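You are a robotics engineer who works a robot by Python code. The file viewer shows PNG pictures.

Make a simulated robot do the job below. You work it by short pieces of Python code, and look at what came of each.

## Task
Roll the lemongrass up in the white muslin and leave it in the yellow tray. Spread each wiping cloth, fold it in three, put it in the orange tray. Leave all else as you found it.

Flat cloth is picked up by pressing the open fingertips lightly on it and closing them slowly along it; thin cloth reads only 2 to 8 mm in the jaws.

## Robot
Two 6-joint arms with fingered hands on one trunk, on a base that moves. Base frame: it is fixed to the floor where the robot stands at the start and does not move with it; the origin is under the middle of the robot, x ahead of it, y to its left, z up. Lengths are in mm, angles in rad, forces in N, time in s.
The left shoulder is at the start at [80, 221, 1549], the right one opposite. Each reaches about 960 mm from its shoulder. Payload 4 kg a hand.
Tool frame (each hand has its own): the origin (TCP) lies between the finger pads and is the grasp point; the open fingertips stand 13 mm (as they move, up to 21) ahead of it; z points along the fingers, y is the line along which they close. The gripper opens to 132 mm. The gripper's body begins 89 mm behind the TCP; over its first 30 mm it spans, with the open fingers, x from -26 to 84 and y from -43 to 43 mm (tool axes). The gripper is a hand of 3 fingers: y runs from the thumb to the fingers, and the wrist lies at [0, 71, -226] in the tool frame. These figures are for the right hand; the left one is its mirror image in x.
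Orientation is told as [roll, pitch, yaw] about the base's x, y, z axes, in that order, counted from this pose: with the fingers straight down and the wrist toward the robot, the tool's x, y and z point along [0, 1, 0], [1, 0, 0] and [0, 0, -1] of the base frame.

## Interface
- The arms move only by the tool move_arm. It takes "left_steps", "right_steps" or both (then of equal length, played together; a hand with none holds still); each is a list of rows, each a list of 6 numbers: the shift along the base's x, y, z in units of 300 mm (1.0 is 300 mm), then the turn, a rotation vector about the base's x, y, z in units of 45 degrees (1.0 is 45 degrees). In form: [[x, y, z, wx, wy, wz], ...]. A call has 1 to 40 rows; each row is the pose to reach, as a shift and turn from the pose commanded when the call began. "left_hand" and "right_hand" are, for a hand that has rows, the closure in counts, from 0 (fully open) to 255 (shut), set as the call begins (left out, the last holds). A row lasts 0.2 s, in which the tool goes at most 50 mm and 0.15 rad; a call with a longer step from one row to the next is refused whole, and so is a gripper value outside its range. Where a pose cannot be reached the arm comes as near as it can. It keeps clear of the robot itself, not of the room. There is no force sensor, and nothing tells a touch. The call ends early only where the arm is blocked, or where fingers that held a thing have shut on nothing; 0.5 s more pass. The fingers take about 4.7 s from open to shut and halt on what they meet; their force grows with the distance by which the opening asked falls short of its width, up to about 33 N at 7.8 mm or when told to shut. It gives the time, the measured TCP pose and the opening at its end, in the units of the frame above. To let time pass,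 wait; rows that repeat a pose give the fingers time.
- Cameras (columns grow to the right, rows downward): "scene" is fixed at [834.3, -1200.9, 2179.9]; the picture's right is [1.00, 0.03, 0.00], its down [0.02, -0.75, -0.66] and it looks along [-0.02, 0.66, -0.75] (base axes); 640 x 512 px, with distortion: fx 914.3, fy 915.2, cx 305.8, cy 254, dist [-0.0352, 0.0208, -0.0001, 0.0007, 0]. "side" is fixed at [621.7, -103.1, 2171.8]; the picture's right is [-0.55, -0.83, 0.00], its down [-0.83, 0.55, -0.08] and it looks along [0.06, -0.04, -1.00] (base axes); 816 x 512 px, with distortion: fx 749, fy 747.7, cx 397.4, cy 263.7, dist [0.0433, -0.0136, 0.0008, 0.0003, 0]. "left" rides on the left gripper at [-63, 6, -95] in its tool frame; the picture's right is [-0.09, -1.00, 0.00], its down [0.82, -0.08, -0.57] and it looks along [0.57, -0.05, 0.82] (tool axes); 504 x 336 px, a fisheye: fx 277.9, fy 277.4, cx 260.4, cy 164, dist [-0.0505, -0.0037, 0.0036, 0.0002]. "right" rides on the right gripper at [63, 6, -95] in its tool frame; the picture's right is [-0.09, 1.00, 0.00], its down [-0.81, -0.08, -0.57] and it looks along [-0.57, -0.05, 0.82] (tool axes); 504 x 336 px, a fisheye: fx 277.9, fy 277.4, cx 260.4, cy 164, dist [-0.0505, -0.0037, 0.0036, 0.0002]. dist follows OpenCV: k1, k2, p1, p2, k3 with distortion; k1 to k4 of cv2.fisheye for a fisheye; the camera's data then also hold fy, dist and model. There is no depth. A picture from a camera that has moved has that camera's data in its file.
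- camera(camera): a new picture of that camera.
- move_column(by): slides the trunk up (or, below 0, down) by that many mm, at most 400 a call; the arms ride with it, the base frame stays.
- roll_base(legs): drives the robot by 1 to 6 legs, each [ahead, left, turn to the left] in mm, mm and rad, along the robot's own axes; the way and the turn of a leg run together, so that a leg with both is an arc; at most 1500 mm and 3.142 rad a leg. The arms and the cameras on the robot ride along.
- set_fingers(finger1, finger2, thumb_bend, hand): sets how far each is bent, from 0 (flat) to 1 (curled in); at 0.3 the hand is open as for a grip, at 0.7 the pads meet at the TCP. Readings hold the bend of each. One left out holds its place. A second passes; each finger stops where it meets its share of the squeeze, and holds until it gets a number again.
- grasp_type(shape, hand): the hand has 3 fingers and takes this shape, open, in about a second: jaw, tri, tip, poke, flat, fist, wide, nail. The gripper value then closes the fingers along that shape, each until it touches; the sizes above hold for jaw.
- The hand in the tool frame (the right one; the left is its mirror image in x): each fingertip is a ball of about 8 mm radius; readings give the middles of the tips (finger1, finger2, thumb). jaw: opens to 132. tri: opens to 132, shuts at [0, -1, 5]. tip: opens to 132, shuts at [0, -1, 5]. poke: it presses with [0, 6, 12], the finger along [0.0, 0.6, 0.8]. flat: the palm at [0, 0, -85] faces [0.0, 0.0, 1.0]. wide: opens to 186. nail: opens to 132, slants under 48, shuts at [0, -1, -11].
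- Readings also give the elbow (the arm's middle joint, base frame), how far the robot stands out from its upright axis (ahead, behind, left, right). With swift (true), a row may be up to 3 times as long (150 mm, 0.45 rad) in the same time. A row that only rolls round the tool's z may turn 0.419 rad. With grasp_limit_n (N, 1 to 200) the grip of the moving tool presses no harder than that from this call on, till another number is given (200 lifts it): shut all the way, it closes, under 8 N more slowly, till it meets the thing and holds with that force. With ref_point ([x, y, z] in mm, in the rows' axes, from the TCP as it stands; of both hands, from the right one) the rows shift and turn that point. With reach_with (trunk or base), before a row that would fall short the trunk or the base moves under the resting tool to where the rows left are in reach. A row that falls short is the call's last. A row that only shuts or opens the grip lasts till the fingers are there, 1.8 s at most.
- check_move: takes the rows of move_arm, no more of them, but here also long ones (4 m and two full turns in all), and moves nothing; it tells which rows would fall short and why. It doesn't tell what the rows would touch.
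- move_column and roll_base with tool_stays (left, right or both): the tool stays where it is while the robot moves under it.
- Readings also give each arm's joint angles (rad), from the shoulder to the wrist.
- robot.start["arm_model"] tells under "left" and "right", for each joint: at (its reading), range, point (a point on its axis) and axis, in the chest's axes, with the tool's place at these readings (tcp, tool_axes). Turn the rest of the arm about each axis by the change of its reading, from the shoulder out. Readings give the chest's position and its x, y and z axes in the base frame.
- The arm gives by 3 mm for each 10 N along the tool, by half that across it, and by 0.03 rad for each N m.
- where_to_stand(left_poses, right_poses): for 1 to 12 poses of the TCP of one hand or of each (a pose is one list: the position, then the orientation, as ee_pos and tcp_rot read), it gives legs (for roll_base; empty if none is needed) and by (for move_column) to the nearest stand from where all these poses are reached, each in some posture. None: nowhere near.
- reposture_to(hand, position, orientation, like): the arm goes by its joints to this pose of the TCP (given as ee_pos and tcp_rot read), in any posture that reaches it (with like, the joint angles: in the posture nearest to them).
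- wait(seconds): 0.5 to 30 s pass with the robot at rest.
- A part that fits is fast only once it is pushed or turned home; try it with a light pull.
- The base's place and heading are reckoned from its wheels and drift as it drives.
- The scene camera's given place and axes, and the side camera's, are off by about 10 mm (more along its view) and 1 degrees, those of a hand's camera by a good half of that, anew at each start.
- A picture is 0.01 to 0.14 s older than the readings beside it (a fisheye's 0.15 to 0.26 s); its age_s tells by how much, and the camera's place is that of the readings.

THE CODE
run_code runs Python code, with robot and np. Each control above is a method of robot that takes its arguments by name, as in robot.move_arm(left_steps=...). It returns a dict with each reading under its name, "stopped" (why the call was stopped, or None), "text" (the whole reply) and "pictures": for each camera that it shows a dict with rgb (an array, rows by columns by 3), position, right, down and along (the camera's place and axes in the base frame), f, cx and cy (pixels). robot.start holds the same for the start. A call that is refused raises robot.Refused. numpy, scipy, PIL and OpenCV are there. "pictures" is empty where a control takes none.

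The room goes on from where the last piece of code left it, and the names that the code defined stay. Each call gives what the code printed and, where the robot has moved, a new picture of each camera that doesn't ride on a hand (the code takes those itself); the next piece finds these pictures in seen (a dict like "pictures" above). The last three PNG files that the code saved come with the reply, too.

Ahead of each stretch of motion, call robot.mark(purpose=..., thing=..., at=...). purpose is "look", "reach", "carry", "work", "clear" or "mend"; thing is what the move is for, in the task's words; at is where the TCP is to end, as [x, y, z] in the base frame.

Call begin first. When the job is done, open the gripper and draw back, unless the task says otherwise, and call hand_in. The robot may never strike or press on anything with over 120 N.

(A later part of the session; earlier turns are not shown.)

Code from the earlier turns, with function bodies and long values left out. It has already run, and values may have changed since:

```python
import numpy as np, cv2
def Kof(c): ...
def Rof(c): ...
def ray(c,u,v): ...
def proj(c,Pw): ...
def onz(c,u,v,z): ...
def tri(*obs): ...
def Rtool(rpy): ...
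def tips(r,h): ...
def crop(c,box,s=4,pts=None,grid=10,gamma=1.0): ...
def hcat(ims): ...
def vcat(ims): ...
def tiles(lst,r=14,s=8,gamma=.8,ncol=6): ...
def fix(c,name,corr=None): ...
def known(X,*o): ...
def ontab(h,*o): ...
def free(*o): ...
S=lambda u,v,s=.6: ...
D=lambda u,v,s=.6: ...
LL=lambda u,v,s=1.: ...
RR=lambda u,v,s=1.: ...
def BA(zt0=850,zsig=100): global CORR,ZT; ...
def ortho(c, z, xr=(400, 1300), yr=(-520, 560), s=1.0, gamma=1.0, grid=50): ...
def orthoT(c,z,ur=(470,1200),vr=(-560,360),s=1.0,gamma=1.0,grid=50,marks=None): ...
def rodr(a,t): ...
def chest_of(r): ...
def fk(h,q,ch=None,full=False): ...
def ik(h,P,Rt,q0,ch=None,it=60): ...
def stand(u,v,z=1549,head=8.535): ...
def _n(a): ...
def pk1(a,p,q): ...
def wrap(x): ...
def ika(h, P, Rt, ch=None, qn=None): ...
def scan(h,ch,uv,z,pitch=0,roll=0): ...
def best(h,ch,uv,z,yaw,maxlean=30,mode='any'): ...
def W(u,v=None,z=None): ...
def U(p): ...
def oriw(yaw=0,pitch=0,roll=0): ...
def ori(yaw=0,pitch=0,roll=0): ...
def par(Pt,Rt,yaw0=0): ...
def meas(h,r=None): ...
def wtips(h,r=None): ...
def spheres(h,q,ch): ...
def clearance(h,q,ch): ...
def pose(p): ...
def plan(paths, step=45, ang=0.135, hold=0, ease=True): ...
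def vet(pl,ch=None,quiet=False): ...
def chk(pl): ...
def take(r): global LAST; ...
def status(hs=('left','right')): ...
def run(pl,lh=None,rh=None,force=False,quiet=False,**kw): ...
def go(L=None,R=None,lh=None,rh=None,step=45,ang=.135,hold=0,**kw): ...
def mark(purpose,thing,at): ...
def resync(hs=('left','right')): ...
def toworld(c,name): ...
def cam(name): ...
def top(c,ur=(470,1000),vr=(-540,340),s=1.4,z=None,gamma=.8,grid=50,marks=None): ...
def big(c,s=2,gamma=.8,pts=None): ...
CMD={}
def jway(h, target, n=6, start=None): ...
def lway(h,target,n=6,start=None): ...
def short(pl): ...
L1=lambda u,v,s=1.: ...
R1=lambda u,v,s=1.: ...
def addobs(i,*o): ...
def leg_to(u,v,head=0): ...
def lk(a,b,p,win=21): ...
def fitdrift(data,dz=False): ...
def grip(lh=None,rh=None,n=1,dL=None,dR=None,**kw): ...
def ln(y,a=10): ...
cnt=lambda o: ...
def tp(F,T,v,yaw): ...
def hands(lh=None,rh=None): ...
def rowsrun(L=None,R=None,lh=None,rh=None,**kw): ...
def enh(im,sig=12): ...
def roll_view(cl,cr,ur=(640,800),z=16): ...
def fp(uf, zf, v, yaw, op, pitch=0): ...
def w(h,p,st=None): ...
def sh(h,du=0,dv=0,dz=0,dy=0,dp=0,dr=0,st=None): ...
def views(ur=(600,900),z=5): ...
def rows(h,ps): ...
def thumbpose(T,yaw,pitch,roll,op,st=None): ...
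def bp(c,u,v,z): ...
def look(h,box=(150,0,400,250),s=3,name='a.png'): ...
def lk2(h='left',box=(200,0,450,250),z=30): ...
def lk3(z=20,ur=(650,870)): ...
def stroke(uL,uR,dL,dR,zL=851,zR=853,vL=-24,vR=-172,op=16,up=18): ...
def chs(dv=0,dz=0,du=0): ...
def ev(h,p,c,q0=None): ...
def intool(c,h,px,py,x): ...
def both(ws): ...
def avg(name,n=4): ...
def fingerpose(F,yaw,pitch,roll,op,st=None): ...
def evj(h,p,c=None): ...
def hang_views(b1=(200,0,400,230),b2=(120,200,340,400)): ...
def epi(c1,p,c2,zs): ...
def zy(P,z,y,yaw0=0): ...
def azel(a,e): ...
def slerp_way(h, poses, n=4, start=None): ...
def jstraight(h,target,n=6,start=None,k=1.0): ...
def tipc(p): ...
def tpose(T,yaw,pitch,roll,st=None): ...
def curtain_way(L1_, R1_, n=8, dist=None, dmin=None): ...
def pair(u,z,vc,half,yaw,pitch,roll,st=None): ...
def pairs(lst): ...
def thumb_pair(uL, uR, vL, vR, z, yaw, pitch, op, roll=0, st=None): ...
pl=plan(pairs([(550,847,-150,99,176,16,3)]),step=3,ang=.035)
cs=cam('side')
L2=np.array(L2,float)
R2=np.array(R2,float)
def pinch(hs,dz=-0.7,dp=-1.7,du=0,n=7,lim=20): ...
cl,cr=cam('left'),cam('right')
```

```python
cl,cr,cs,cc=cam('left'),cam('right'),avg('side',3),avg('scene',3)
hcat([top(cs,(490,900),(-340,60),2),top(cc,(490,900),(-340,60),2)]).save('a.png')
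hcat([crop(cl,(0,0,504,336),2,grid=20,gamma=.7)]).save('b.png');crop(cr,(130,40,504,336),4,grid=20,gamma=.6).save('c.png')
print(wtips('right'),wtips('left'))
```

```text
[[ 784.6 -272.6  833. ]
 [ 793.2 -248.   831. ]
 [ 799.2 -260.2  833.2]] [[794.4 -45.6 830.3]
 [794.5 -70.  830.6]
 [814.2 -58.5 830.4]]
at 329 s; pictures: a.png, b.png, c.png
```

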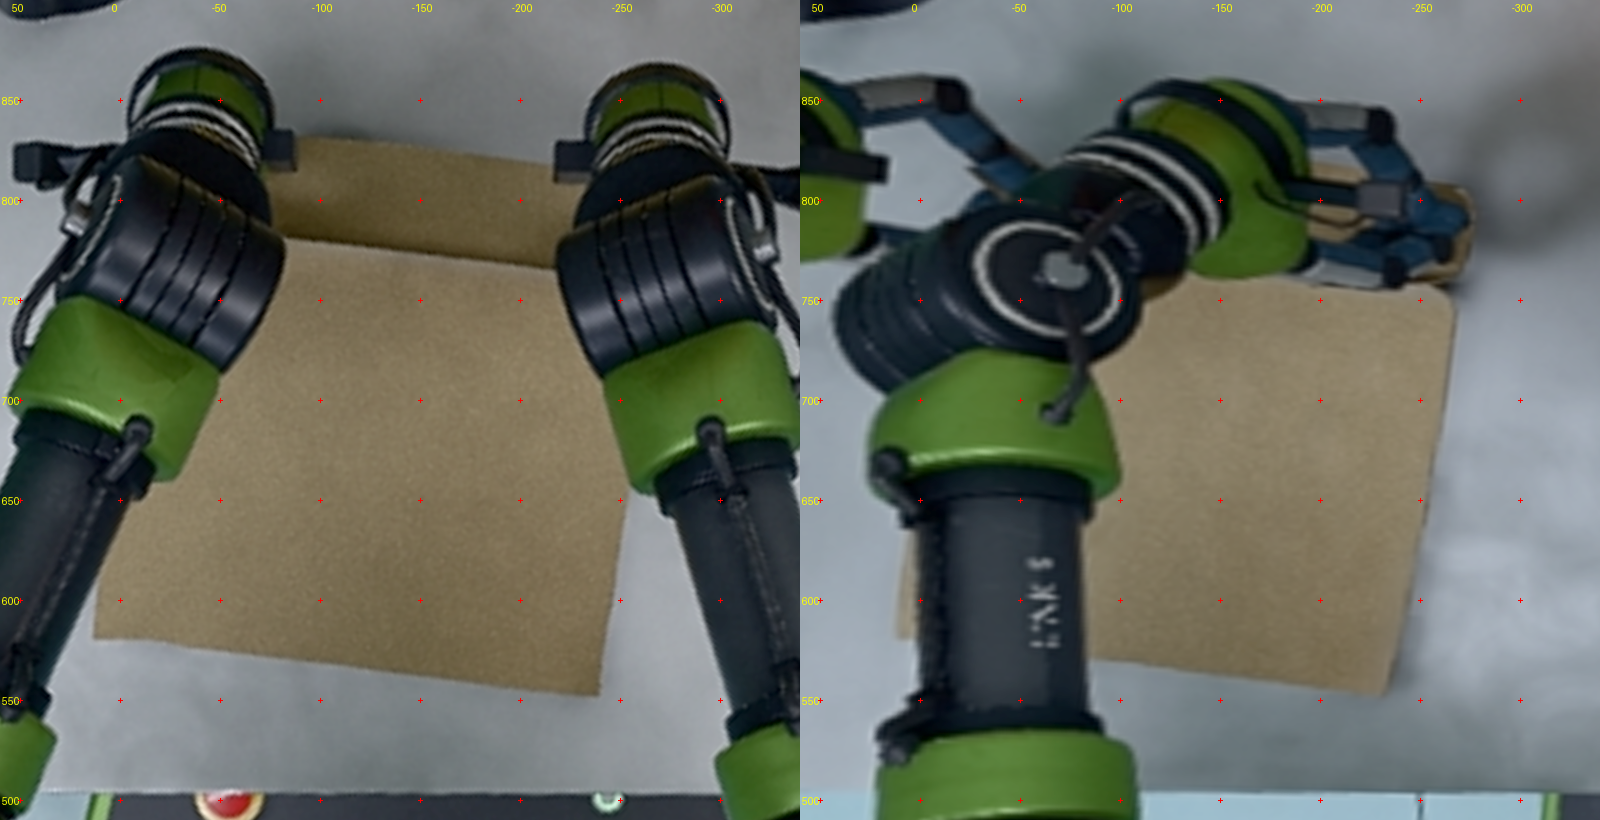

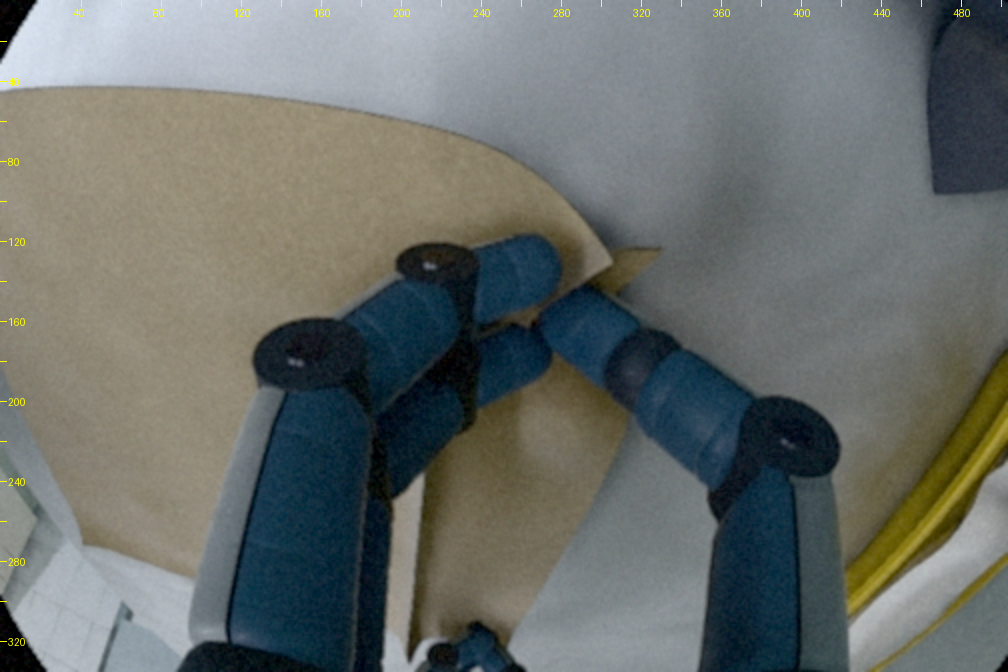

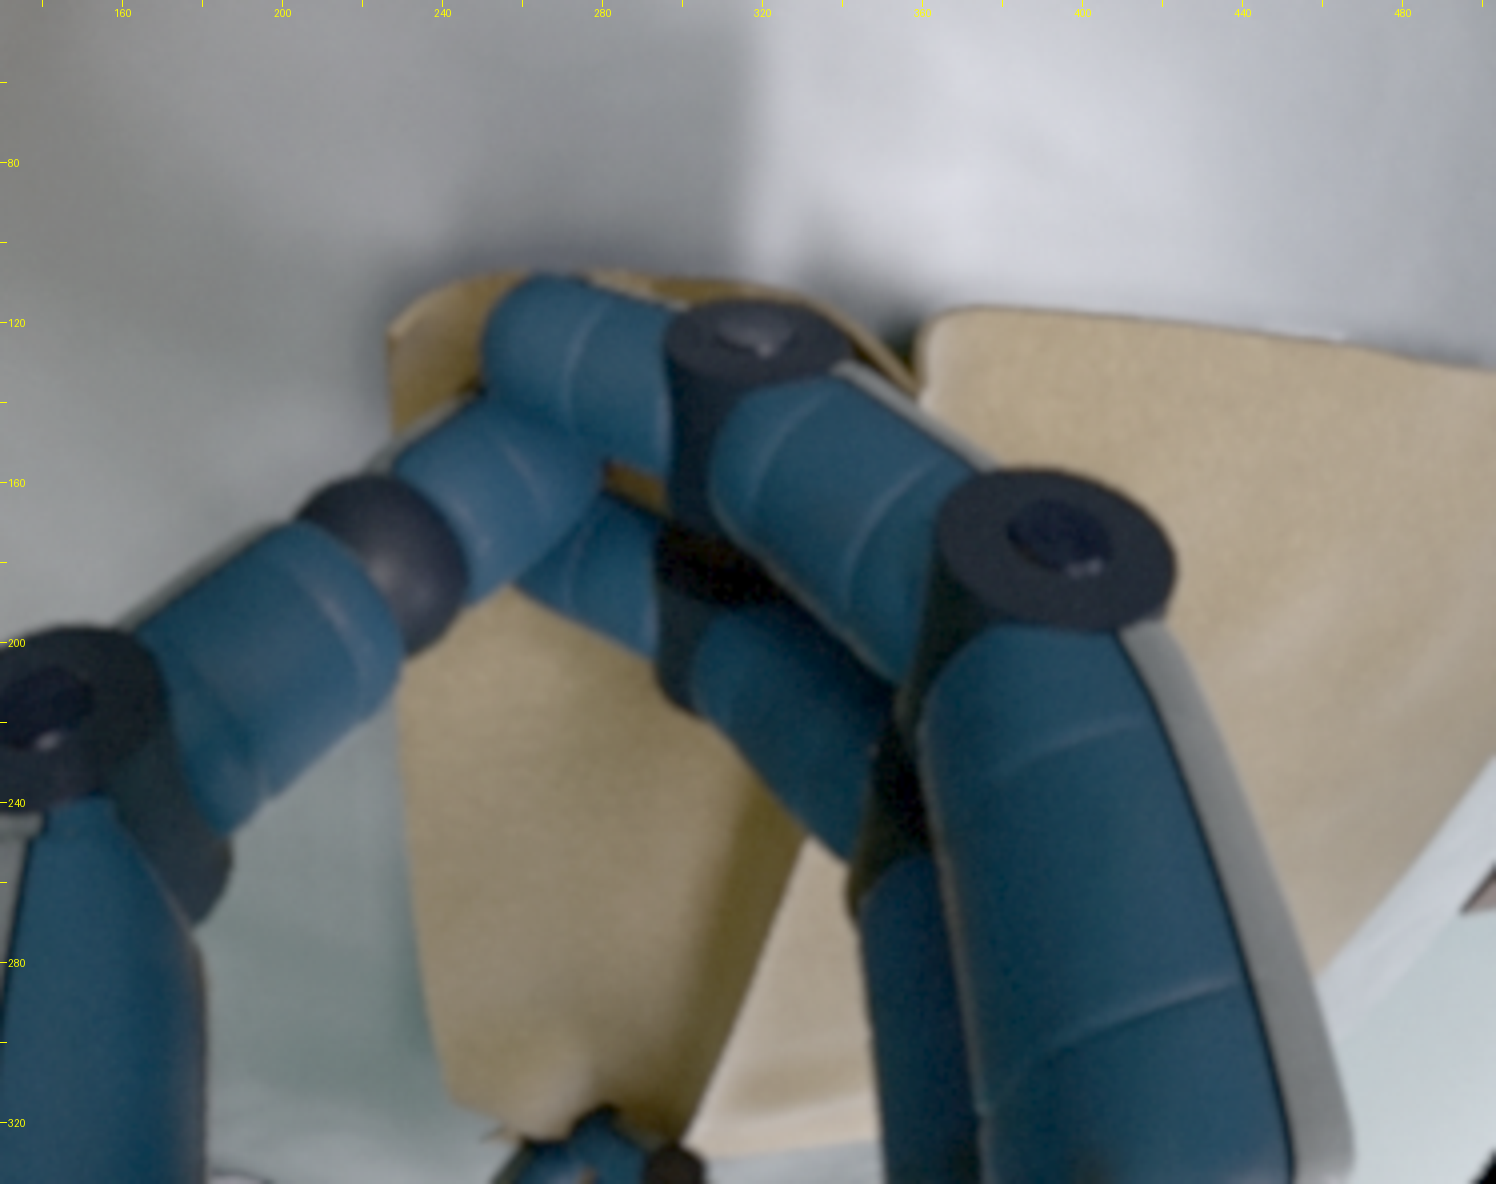

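```python
mark('mend','far right corner of the tan wiping cloth',sh('right',4,8,20))
go(R=[sh('right',0,0,8,dp=1,st=8),sh('right',4,8,22,dp=1.7,st=3)],rh=cnt(36))
cl,cr,cs,cc=cam('left'),cam('right'),cam('side'),cam('scene')
hcat([top(cs,(490,900),(-340,60),2),top(cc,(490,900),(-340,60),2)]).save('a.png')
hcat([top(cr,(700,900),(-340,-140),4,grid=20),crop(cr,(130,40,450,300),3,grid=20,gamma=.7)]).save('b.png')
```

```text
right: 7 rows, limit margin(row,joint) (np.float64(0.333), 0, 6), reach 117, dq 0.01, clear 90 palm/table, q [-0.3, -0.03, 0.0, 1.41, -0.31, -0.73, -2.65]
t 330.9 chest [ 311.7 -134.9 1559.5]
 right at [ 796.2 -253.   854.9  178.4   -0.1    0.1] err [ 1.4 -1.  -1.4 -0.1 -0.1  0.1] open 36.6 bend [0.59, 0.59, 0.59] tipz [20.4 19.7 21.1]
at 331 s; pictures: scene, side, a.png, b.png
```

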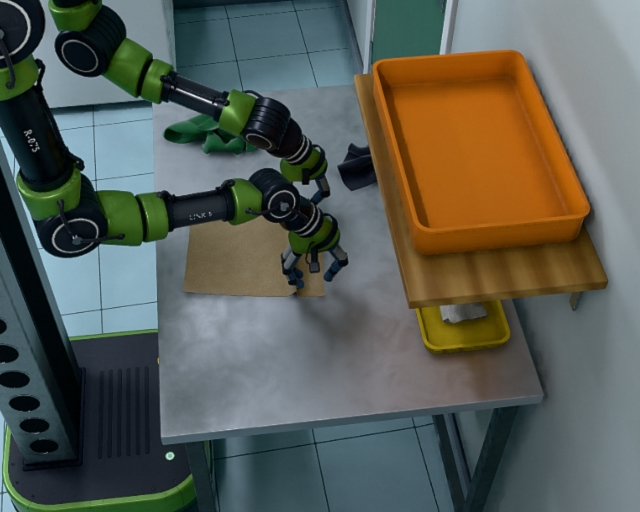

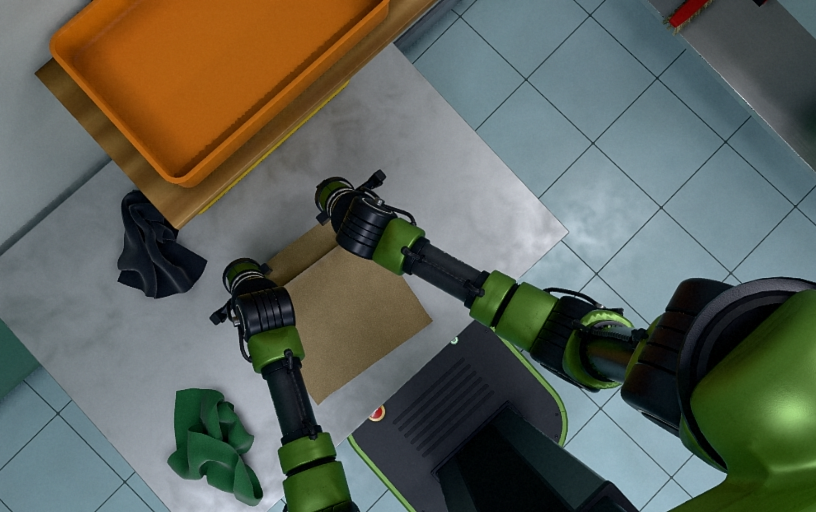

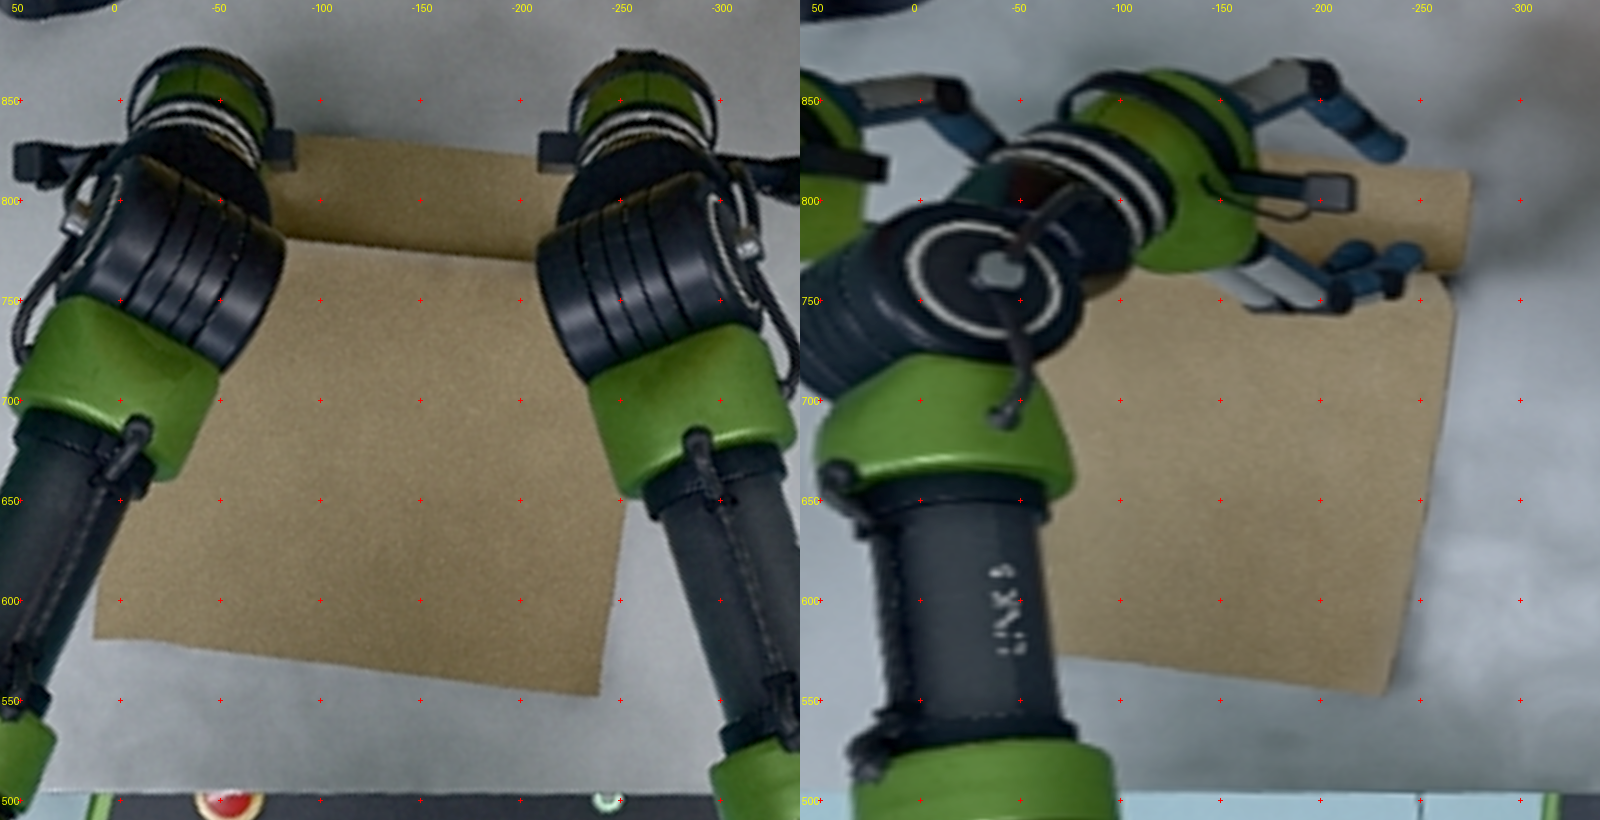

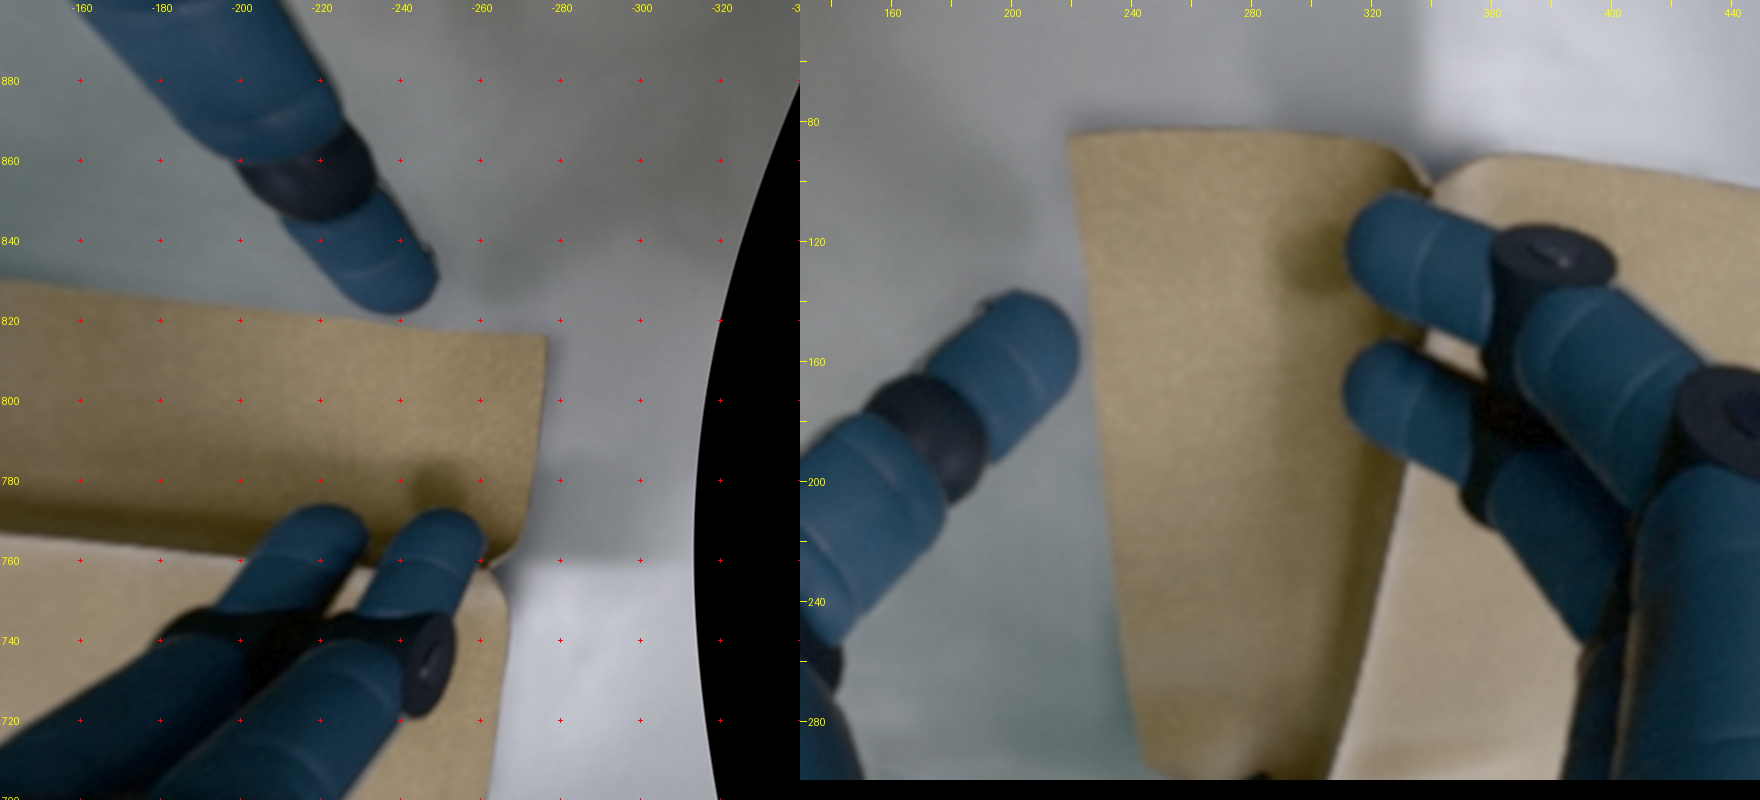

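```python
R2=np.array(thumbpose((813.2,-250,830),174,-1,0,28)[:6],float);R2[2]=833.0;print(R2)
mark('mend','far right corner of the tan wiping cloth',R2)
go(R=[(R2[0]+4,R2[1],843,*R2[3:],7),(*R2,5)],rh=cnt(28))
cr=cam('right')
hcat([top(cr,(700,900),(-340,-140),4,grid=20,marks=wtips('right')),crop(cr,(130,40,450,300),3,grid=20,gamma=.7)]).save('b.png')
```

```text
[ 790.7 -247.6  833.   174.    -1.     0. ]
right: 5 rows, limit margin(row,joint) (np.float64(0.449), 0, 6), reach 106, dq 0.04, clear 81 palm/table, q [-0.33, -0.0, 0.0, 1.31, -0.41, -0.72, -2.48]
t 332.3 chest [ 311.  -134.9 1559.7]
 right at [ 792.7 -248.   835.   173.8   -1.    -0.1] err [ 2.  -0.3  2.  -0.2  0.  -0.1] open 28.3 bend [0.62, 0.62, 0.61] tipz [1.4 0.4 0.7]
at 332 s; pictures: scene, side, b.png
```

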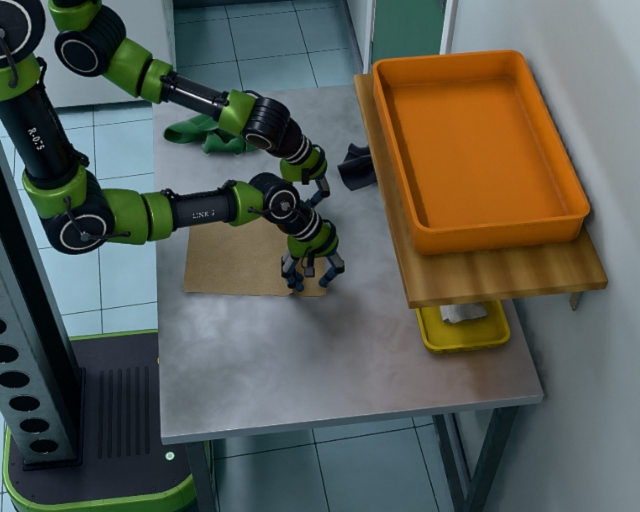

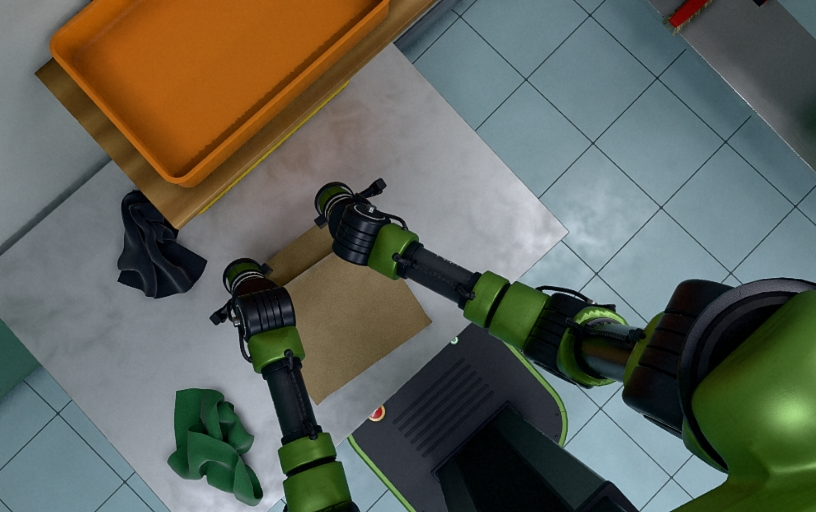

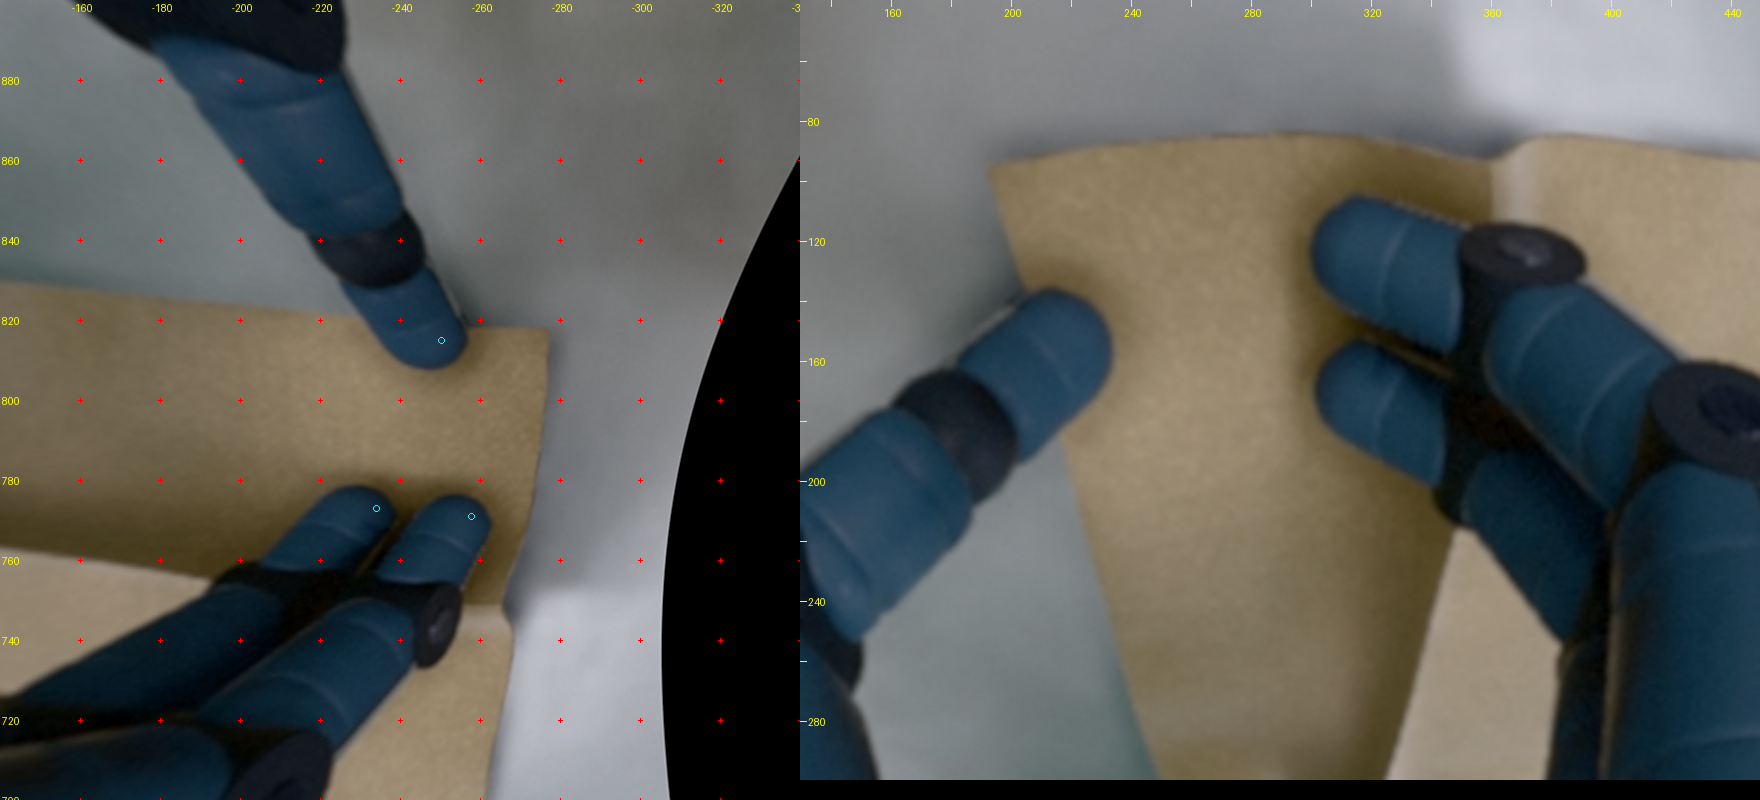

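```python
pinch(('right',),dz=-0.3,dp=0,du=8,n=7)
cr=cam('right');cs=cam('side')
hcat([top(cs,(490,900),(-340,60),2),crop(cr,(130,40,450,300),3,grid=20,gamma=.7)]).save('b.png')
```

```text
right: 7 rows, limit margin(row,joint) (np.float64(0.515), 5, 6), reach 101, dq 0.00, clear 81 palm/table, q [-0.32, 0.02, 0.0, 1.28, -0.41, -0.71, -2.49]
t 334.2 chest [ 310.1 -134.5 1559.6]
 right at [ 800.8 -246.9  836.4  173.9   -0.9   -0. ] err [ 2.1  0.7  3.7 -0.1  0.1 -0. ] open 0.0 bend [0.7, 0.71, 0.7] tipz [1.  0.5 1.4]
at 334 s; pictures: scene, side, b.png
```

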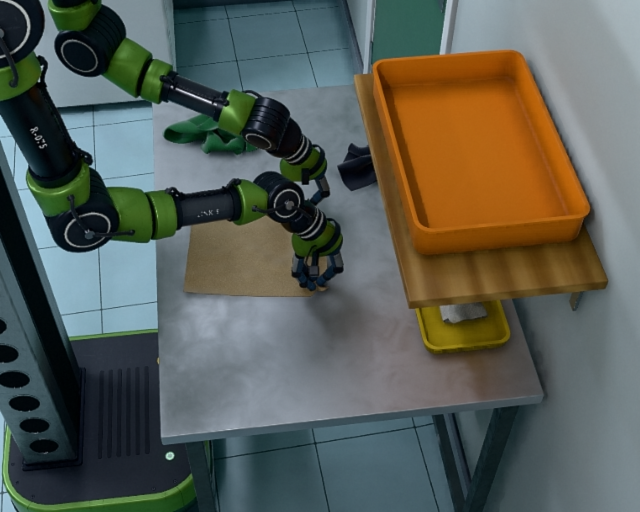

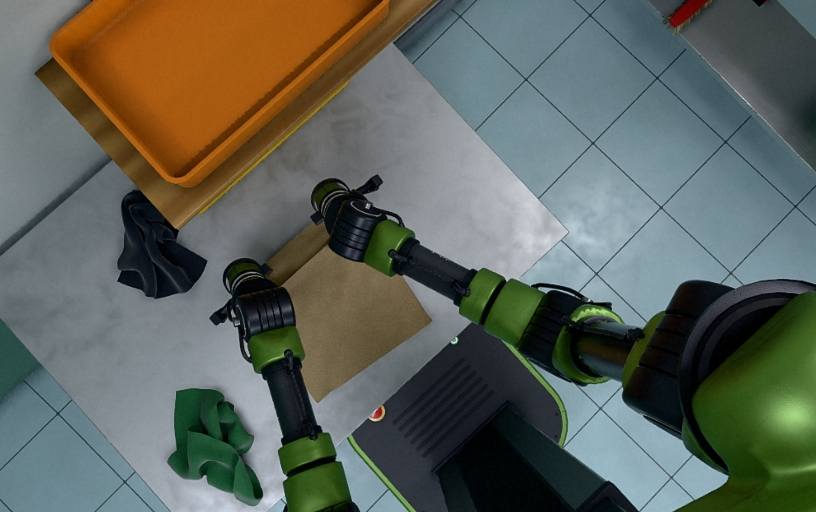

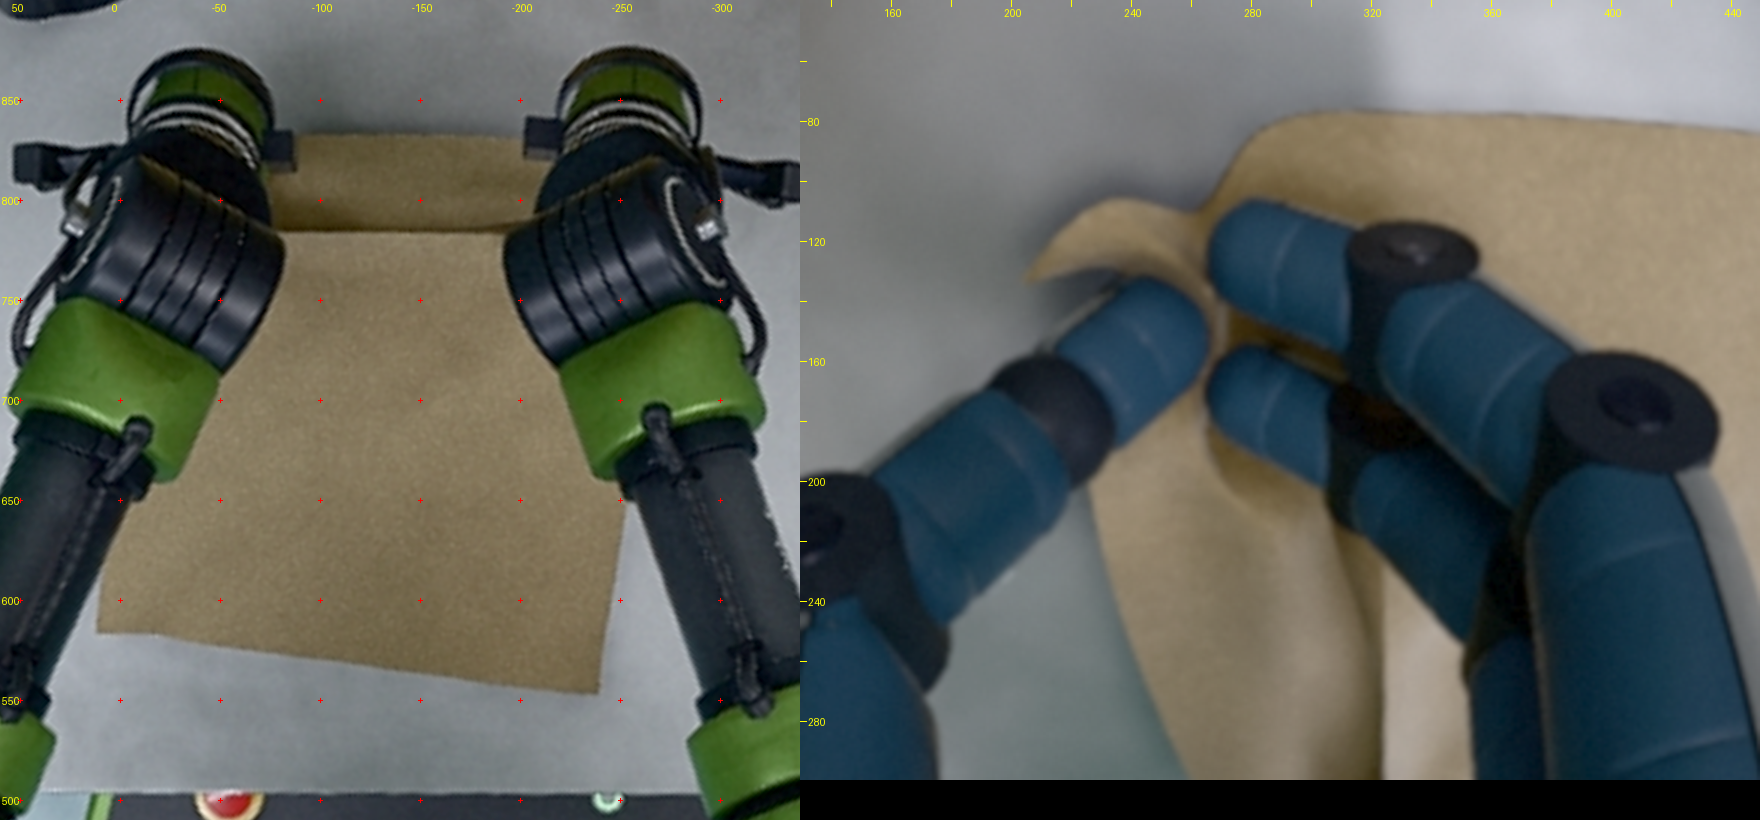

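```python
print(CMD)
mark('work','fold the tan wiping cloth: far third',(706,-236,848))
go(L=[(794,-55,850,-182,2,0),(776,-51,872,-184,10,0),(752,-47,866,-186,18,0)],
   R=[(790,-245,853,174,2,0),(756,-241,880,173,10,0),(722,-237,870,173,18,0)],step=14)
cl,cr,cs,cc=cam('left'),cam('right'),cam('side'),cam('scene')
hcat([top(cs,(490,900),(-340,60),2),crop(cc,(170,180,370,320),4,grid=20)]).save('a.png')
hcat([crop(cl,(100,20,420,300),3,grid=20,gamma=.7),crop(cr,(120,20,420,300),3,grid=20,gamma=.7)]).save('b.png')
```

```text
{'left': array([ 796.3,  -57. ,  832.9, -180.5,   -1.7,    0. ]), 'right': array([ 798.7, -247.6,  832.7,  174. ,   -1. ,    0. ])}
left: 8 rows, limit margin(row,joint) (np.float64(0.442), 0, 6), reach 108, dq 0.14, clear 91 palm/table, q [-0.5, -0.25, 0.0, 1.55, -0.85, -0.48, -2.15]
right: 8 rows, limit margin(row,joint) (np.float64(0.529), 0, 6), reach 114, dq 0.16, clear 93 palm/table, q [-0.57, -0.32, 0.0, 1.61, -1.0, -0.66, -1.82]
arm-arm 47
t 336.4 chest [ 310.3 -134.8 1559.5]
 left at [ 752.   -47.5  866.5 -186.1   18.1   -0.1] err [ 0.  -0.5  0.5 -0.1  0.1 -0.1] open 0.0 bend [0.73, 0.73, 0.67] tipz [33.5 31.6 37.2]
 right at [ 723.1 -237.4  869.8  173.    17.9    0.3] err [ 1.1 -0.4 -0.2  0.  -0.1  0.3] open 0.0 bend [0.7, 0.72, 0.7] tipz [31.8 35.2 39.6]
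at 337 s; pictures: scene, side, a.png, b.png
```

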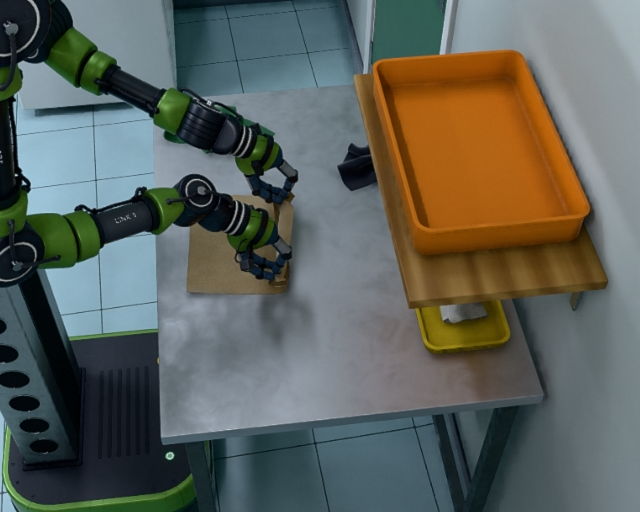

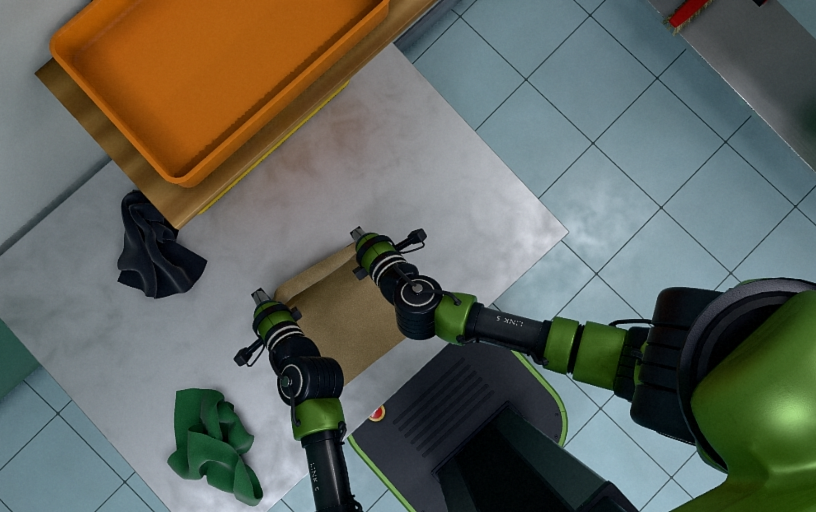

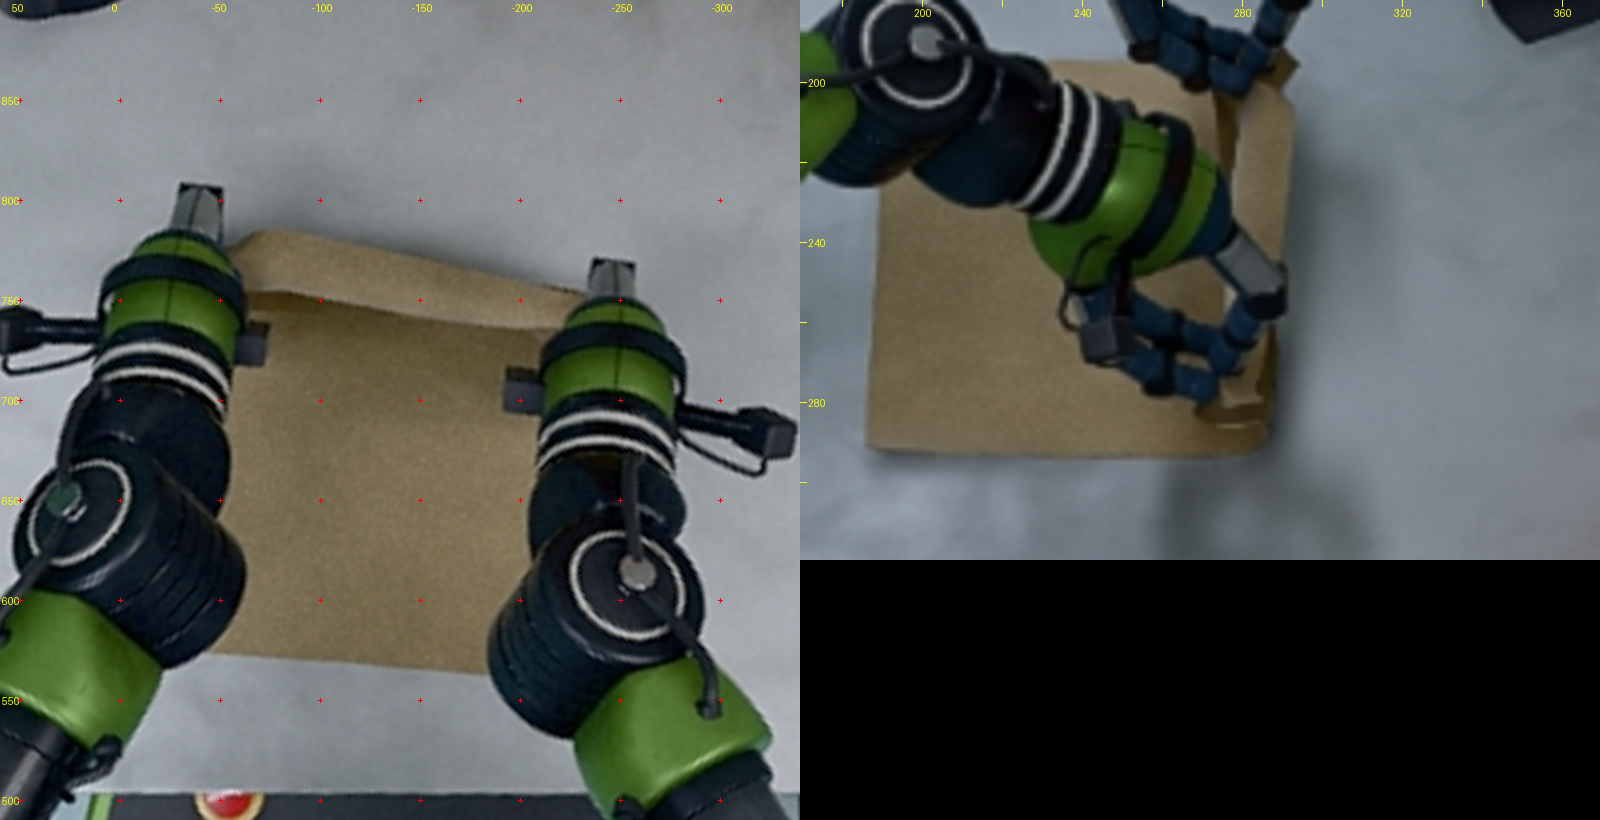

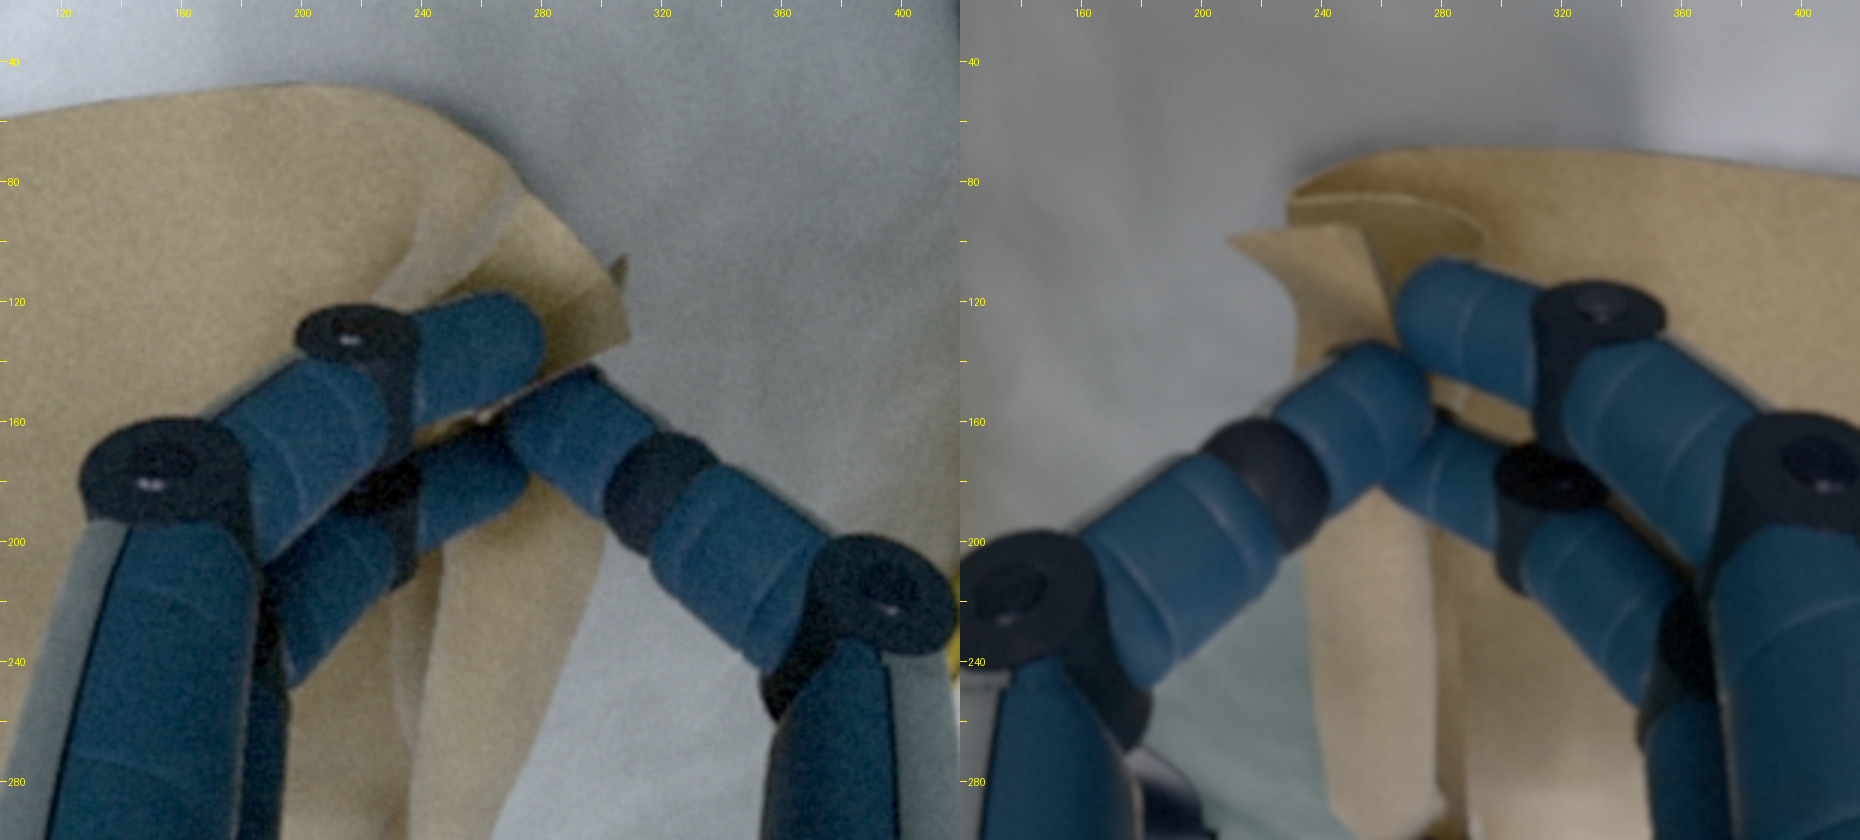

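```python
go(L=[(738,-46,849,-185,22,0)],R=[(709,-236,850,174,22,0)],step=10,quiet=True)
go(L=[(716,-44,847,-185,10,0)],R=[(688,-234,848,174,10,0)],step=4,lh=cnt(34),rh=cnt(34))
cl,cr,cs,cc=cam('left'),cam('right'),cam('side'),cam('scene')
hcat([top(cs,(490,900),(-340,60),2),crop(cc,(170,180,370,320),4,grid=20)]).save('a.png')
hcat([crop(cl,(100,20,420,300),3,grid=20,gamma=.7),crop(cr,(120,20,420,300),3,grid=20,gamma=.7)]).save('b.png')
```

```text
left: 6 rows, limit margin(row,joint) (np.float64(0.71), 5, 6), reach 145, dq 0.10, clear 90 palm/table, q [-0.51, -0.27, 0.0, 1.56, -0.65, -0.57, -2.29]
right: 6 rows, limit margin(row,joint) (np.float64(0.812), 0, 1), reach 155, dq 0.08, clear 91 palm/table, q [-0.59, -0.33, 0.0, 1.6, -0.82, -0.71, -1.96]
arm-arm 69
t 339.9 chest [ 310.8 -134.8 1559.5]
 left at [ 716.4  -43.9  846.9 -185.1   10.1   -0.1] err [ 0.4  0.1 -0.1 -0.1  0.1 -0.1] open 34.5 bend [0.6, 0.59, 0.59] tipz [ 7.6  7.9 18. ]
 right at [ 689.2 -234.4  847.1  174.1    9.9    0.1] err [ 1.2 -0.4 -0.9  0.1 -0.1  0.1] open 33.6 bend [0.6, 0.6, 0.6] tipz [ 7.5  8.2 17.6]
at 340 s; pictures: scene, side, a.png, b.png
```

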